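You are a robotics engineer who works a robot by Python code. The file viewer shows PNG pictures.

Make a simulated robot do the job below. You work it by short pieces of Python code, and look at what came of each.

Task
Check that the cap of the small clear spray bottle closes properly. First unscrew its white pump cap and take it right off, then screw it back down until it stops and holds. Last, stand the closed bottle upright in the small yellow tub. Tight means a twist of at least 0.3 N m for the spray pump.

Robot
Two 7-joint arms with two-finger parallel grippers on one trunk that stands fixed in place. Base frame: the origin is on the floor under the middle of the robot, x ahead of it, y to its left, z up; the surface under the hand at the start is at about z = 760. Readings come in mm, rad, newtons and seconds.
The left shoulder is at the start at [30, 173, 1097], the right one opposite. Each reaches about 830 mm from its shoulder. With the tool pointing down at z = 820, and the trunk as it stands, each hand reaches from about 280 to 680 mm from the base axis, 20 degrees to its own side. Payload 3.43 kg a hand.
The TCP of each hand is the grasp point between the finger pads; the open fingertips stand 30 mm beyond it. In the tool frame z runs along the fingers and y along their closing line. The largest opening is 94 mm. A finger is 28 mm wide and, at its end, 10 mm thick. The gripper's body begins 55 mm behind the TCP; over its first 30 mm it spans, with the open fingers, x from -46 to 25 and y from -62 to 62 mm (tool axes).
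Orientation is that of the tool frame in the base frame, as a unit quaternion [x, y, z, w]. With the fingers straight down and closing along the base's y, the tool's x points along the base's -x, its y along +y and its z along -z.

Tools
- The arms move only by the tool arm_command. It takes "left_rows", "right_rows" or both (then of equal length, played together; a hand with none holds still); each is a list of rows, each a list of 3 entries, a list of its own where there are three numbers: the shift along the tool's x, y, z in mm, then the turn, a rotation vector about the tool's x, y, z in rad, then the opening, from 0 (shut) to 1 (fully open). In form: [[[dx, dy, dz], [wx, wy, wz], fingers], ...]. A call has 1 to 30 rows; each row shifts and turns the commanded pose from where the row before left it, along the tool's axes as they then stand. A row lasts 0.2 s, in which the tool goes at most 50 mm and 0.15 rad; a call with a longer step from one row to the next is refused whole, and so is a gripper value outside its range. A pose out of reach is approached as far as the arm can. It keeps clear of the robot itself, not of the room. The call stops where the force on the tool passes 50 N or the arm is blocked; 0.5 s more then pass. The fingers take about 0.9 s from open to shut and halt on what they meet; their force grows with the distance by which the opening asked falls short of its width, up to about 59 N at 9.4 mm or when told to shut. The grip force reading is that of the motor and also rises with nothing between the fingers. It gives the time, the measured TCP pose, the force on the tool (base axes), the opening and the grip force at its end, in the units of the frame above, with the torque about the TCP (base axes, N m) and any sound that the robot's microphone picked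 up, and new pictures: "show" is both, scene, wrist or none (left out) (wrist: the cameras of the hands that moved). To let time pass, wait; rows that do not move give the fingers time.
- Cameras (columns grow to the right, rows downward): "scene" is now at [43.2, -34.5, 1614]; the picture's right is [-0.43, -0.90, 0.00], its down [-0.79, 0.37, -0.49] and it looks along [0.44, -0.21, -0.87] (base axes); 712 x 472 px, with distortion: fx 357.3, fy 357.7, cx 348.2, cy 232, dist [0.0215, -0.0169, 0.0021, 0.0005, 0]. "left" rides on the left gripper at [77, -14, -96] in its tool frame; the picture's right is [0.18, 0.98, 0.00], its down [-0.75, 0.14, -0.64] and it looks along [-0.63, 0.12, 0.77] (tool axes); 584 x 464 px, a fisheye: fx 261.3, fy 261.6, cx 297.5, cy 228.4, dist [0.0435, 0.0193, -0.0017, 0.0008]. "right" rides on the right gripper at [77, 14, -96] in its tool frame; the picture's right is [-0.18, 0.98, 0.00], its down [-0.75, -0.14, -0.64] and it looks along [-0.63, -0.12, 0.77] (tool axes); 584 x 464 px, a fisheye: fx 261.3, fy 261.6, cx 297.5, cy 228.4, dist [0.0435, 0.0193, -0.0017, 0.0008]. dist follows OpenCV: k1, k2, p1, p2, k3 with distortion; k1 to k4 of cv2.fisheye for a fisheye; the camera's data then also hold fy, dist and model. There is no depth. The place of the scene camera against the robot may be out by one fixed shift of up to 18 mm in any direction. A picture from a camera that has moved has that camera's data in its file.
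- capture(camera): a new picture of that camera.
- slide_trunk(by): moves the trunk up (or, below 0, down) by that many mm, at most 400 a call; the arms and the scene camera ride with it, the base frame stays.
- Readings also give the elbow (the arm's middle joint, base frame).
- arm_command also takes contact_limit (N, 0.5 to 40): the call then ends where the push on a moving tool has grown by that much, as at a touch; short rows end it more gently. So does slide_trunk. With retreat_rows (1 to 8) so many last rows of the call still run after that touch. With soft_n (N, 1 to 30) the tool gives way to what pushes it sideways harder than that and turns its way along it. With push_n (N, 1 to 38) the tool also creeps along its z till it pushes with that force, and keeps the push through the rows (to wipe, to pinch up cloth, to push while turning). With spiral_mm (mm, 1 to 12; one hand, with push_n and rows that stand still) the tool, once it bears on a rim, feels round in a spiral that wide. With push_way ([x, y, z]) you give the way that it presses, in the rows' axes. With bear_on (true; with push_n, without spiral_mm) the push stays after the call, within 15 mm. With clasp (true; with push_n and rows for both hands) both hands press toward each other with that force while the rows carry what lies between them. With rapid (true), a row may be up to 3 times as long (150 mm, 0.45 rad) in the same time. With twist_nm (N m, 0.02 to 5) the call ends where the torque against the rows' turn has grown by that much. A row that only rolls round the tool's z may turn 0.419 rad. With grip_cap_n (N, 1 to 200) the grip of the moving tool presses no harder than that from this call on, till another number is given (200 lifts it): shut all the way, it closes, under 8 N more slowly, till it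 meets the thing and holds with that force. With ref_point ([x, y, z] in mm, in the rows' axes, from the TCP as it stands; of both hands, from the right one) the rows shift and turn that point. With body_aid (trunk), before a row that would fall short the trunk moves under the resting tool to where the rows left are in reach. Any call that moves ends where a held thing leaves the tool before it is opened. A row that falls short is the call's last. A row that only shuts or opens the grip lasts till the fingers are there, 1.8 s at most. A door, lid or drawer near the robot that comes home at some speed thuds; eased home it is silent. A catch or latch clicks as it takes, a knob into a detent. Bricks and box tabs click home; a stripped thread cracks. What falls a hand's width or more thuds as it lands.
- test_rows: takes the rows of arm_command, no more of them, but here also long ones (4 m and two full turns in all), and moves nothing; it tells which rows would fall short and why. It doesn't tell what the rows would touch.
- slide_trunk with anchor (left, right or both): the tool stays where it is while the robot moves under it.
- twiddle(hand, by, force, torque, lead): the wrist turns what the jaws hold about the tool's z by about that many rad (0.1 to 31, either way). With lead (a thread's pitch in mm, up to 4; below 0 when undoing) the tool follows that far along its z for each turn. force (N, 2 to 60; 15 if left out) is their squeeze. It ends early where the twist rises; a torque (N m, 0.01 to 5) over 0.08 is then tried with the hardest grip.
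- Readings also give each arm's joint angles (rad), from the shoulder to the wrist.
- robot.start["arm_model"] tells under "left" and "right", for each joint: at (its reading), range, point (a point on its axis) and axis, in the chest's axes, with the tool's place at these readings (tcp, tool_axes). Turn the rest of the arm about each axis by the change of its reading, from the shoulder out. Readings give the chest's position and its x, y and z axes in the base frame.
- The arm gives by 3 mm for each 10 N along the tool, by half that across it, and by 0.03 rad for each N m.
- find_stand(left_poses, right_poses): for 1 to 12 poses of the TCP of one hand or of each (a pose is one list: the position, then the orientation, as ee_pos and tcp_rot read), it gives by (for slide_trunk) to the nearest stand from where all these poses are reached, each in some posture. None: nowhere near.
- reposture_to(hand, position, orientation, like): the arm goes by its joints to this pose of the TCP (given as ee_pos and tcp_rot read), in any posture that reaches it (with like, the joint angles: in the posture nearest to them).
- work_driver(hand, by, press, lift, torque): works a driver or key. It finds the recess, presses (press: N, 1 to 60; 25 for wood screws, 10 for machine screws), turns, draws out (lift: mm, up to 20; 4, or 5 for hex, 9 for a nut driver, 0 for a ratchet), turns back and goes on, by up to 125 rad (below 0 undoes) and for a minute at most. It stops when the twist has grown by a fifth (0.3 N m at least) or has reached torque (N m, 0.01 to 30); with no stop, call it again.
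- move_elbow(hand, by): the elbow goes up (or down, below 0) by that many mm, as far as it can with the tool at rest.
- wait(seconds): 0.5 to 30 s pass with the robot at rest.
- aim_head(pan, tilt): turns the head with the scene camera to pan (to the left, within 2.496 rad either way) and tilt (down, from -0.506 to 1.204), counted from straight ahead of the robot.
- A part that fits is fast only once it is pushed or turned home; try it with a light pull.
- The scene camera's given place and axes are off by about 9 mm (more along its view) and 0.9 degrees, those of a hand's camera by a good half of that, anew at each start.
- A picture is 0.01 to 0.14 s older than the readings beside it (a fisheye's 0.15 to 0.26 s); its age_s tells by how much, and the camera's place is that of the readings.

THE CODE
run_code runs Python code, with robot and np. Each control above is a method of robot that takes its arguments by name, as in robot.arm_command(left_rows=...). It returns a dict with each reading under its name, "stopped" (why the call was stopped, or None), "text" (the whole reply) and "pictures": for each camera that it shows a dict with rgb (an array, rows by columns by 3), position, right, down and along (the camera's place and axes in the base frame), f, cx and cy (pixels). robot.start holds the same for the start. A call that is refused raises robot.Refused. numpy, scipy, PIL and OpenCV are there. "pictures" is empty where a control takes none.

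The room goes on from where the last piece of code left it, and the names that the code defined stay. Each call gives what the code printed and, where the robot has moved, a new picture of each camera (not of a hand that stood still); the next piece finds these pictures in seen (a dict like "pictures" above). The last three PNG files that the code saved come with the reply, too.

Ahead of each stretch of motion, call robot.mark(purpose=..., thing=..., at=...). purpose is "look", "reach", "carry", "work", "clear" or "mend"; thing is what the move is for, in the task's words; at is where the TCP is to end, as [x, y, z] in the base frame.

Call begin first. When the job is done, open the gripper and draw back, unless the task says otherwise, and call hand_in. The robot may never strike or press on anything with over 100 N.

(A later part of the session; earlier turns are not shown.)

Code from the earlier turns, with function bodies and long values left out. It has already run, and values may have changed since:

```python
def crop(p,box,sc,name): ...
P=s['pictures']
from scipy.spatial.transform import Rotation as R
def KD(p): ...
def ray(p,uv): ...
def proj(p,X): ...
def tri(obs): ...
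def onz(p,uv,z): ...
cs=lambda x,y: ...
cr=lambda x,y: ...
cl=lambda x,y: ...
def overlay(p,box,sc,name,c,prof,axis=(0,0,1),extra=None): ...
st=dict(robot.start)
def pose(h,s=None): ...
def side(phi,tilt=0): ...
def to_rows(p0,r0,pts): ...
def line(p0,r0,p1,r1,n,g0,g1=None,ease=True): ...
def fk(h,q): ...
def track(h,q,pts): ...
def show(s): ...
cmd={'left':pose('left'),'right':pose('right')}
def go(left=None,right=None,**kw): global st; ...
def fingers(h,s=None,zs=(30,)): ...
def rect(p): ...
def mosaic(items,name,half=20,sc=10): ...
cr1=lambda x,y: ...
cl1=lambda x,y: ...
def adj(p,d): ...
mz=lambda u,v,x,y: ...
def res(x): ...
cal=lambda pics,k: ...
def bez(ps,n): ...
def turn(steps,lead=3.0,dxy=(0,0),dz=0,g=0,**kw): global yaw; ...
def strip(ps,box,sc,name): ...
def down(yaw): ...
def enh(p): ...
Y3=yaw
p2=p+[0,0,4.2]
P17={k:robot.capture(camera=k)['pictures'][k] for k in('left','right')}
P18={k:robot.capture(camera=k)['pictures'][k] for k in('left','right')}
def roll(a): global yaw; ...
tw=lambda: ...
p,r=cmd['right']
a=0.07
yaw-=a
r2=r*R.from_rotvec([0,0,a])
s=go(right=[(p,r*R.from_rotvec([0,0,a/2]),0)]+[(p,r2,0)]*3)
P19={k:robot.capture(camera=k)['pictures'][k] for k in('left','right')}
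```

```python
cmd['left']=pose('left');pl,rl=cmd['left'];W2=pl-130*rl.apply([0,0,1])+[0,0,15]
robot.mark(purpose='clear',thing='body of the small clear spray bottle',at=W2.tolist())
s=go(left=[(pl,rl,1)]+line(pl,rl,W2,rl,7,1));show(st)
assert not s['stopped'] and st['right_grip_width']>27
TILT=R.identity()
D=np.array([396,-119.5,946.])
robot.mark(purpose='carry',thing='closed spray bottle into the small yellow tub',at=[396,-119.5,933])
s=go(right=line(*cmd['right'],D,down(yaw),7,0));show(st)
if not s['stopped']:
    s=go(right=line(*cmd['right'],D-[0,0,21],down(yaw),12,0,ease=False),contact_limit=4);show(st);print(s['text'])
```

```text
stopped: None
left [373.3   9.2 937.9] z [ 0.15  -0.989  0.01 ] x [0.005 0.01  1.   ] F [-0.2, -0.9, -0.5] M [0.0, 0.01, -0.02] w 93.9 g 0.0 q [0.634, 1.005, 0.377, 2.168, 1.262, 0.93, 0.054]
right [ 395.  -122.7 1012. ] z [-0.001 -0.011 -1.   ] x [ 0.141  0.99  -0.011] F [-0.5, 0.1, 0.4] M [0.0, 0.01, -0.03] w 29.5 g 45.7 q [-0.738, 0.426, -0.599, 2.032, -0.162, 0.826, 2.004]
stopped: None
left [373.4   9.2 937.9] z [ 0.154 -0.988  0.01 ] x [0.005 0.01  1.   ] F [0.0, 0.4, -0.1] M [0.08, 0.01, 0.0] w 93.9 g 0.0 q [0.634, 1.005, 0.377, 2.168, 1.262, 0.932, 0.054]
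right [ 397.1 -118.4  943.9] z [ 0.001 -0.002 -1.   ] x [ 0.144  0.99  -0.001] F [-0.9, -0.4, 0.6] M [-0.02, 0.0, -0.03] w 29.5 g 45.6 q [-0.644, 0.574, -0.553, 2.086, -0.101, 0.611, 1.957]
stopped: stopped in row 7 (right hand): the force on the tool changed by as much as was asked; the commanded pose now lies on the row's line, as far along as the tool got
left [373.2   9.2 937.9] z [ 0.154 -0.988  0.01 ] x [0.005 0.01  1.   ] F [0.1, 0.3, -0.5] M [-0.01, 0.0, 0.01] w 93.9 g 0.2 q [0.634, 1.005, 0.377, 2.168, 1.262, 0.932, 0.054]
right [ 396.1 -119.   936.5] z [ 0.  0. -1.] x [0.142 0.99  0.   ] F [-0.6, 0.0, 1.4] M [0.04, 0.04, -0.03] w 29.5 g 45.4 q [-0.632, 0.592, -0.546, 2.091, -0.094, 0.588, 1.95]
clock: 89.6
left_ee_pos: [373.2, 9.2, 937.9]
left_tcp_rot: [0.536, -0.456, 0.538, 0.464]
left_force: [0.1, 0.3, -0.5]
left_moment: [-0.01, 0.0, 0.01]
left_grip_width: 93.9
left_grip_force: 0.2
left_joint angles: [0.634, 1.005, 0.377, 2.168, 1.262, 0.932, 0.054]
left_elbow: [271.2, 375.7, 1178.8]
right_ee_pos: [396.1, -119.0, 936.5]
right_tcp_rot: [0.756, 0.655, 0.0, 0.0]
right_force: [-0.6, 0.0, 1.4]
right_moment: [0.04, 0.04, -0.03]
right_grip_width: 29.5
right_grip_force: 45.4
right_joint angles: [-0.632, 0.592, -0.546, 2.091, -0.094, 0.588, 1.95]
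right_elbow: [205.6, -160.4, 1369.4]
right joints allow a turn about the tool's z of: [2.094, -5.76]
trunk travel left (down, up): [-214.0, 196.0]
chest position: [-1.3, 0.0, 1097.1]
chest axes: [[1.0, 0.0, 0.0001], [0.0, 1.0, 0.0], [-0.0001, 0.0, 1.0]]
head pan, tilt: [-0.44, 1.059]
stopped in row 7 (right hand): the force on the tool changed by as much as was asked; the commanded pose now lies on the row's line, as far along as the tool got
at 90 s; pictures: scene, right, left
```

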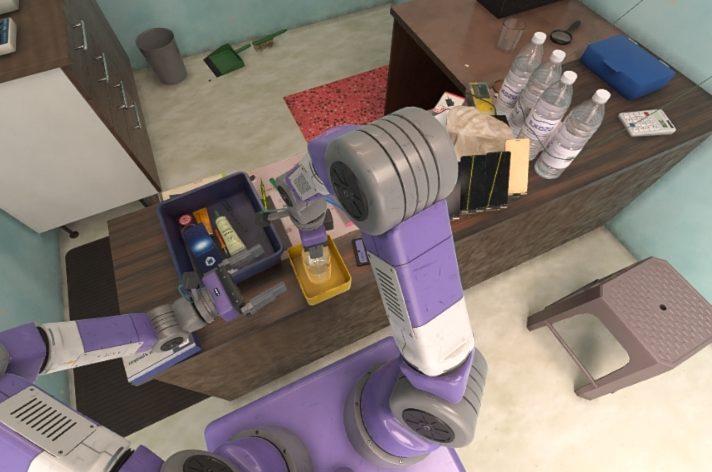

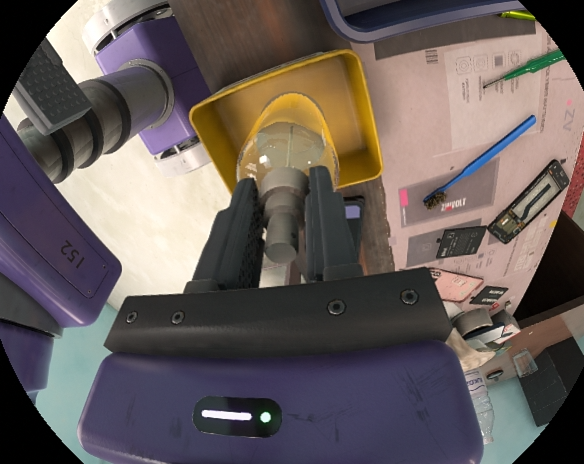

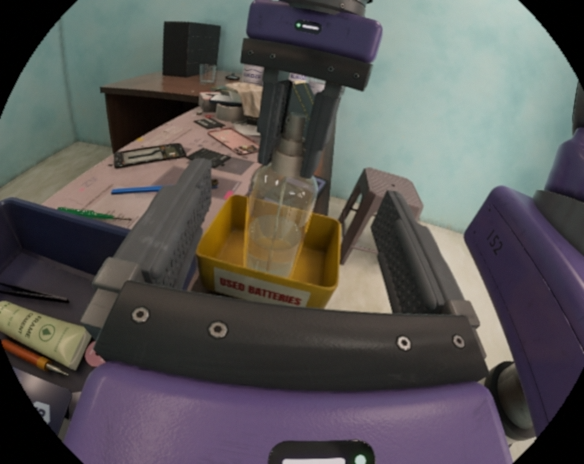

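```python
p,r=cmd['right'];E=p+[0,0,140]
robot.mark(purpose='clear',thing='closed spray bottle',at=E.tolist())
s=go(right=[(p,r,0.55)]+line(p,r,E,r,8,0.55,1.0));show(st);print(s['text'])
PF={k:robot.capture(camera=k)['pictures'][k] for k in('left','right','scene')}
crop(PF['left'],(190,90,380,320),4,'a.png')
strip([P['scene'],PF['scene']],(230,140,430,320),4,'b.png')
```

```text
stopped: None
left [373.4   9.3 937.9] z [ 0.154 -0.988  0.01 ] x [0.005 0.01  1.   ] F [0.5, 0.2, 0.6] M [-0.03, 0.0, -0.01] w 93.9 g 0.1 q [0.634, 1.005, 0.377, 2.168, 1.262, 0.932, 0.054]
right [ 395.2 -118.2 1076. ] z [ 0.004 -0.002 -1.   ] x [ 0.145  0.989 -0.001] F [0.6, -0.1, -0.2] M [-0.01, -0.04, 0.01] w 91.5 g 0.0 q [-0.822, 0.321, -0.618, 1.929, -0.187, 1.028, 2.04]
clock: 92.4
left_ee_pos: [373.4, 9.3, 937.9]
left_tcp_rot: [0.536, -0.456, 0.538, 0.464]
left_force: [0.5, 0.2, 0.6]
left_moment: [-0.03, 0.0, -0.01]
left_grip_width: 93.9
left_grip_force: 0.1
left_joint angles: [0.634, 1.005, 0.377, 2.168, 1.262, 0.932, 0.054]
left_elbow: [271.2, 375.7, 1178.8]
right_ee_pos: [395.2, -118.2, 1076.0]
right_tcp_rot: [0.757, 0.654, 0.001, 0.002]
right_force: [0.6, -0.1, -0.2]
right_moment: [-0.01, -0.04, 0.01]
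right_grip_width: 91.5
right_grip_force: 0.0
right_joint angles: [-0.822, 0.321, -0.618, 1.929, -0.187, 1.028, 2.04]
right_elbow: [135.7, -196.1, 1403.9]
right joints allow a turn about the tool's z of: [2.269, -5.236]
trunk travel left (down, up): [-214.0, 196.0]
chest position: [-1.1, 0.1, 1097.1]
chest axes: [[1.0, 0.0, -0.0001], [0.0, 1.0, -0.0001], [0.0001, 0.0001, 1.0]]
head pan, tilt: [-0.44, 1.059]
at 92 s; pictures: scene, right, a.png, b.png
```

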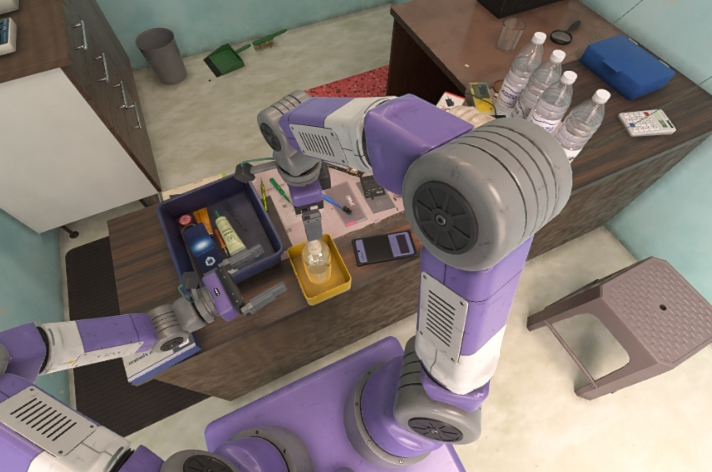

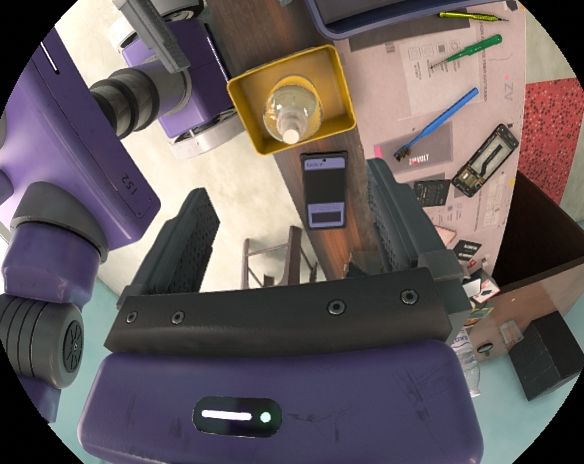

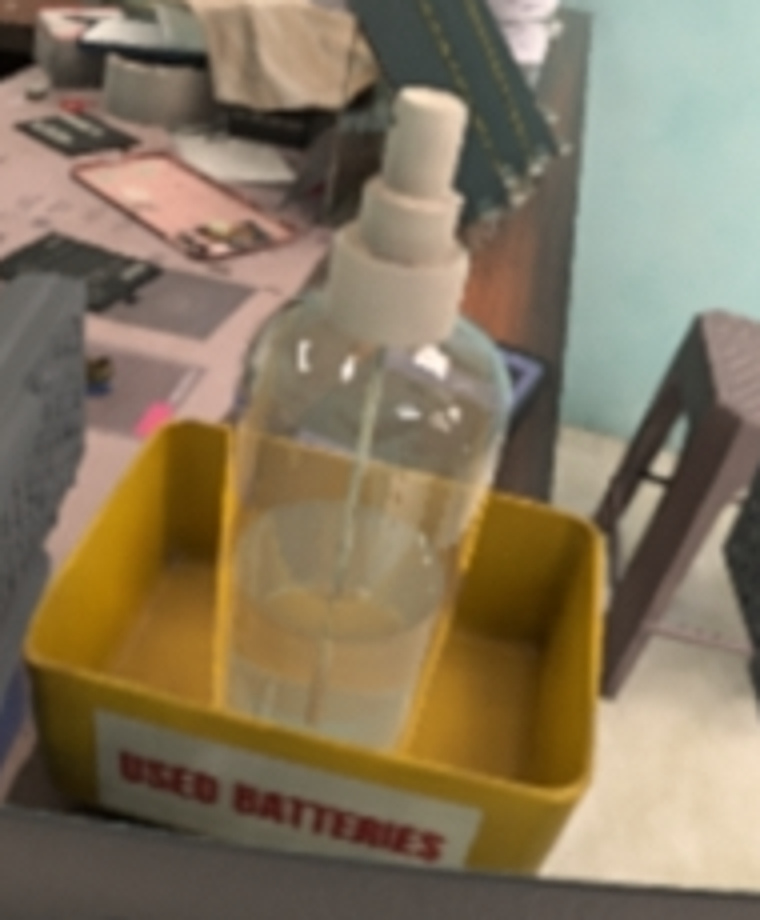

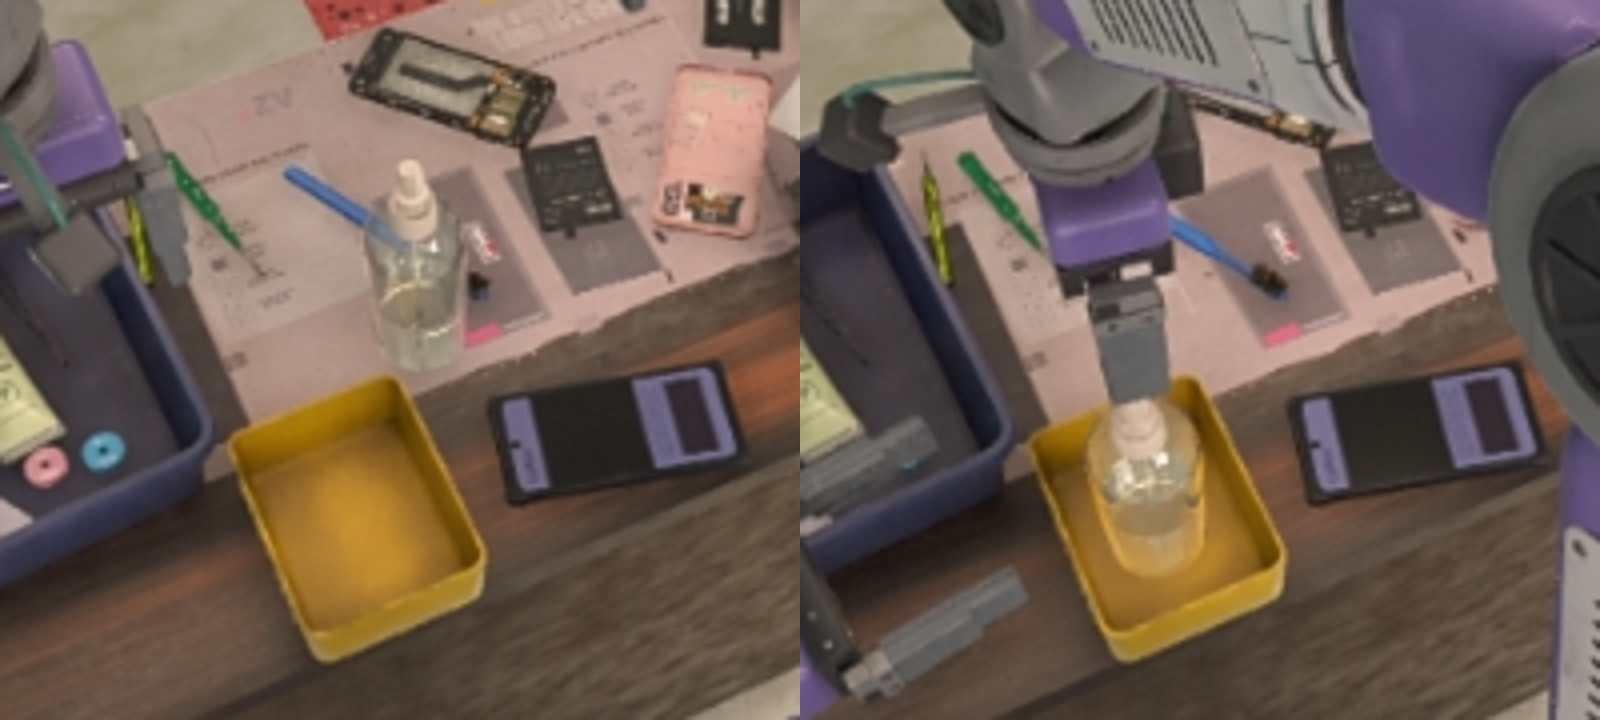

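Request:
hand_in()

```text
Handed in.
```

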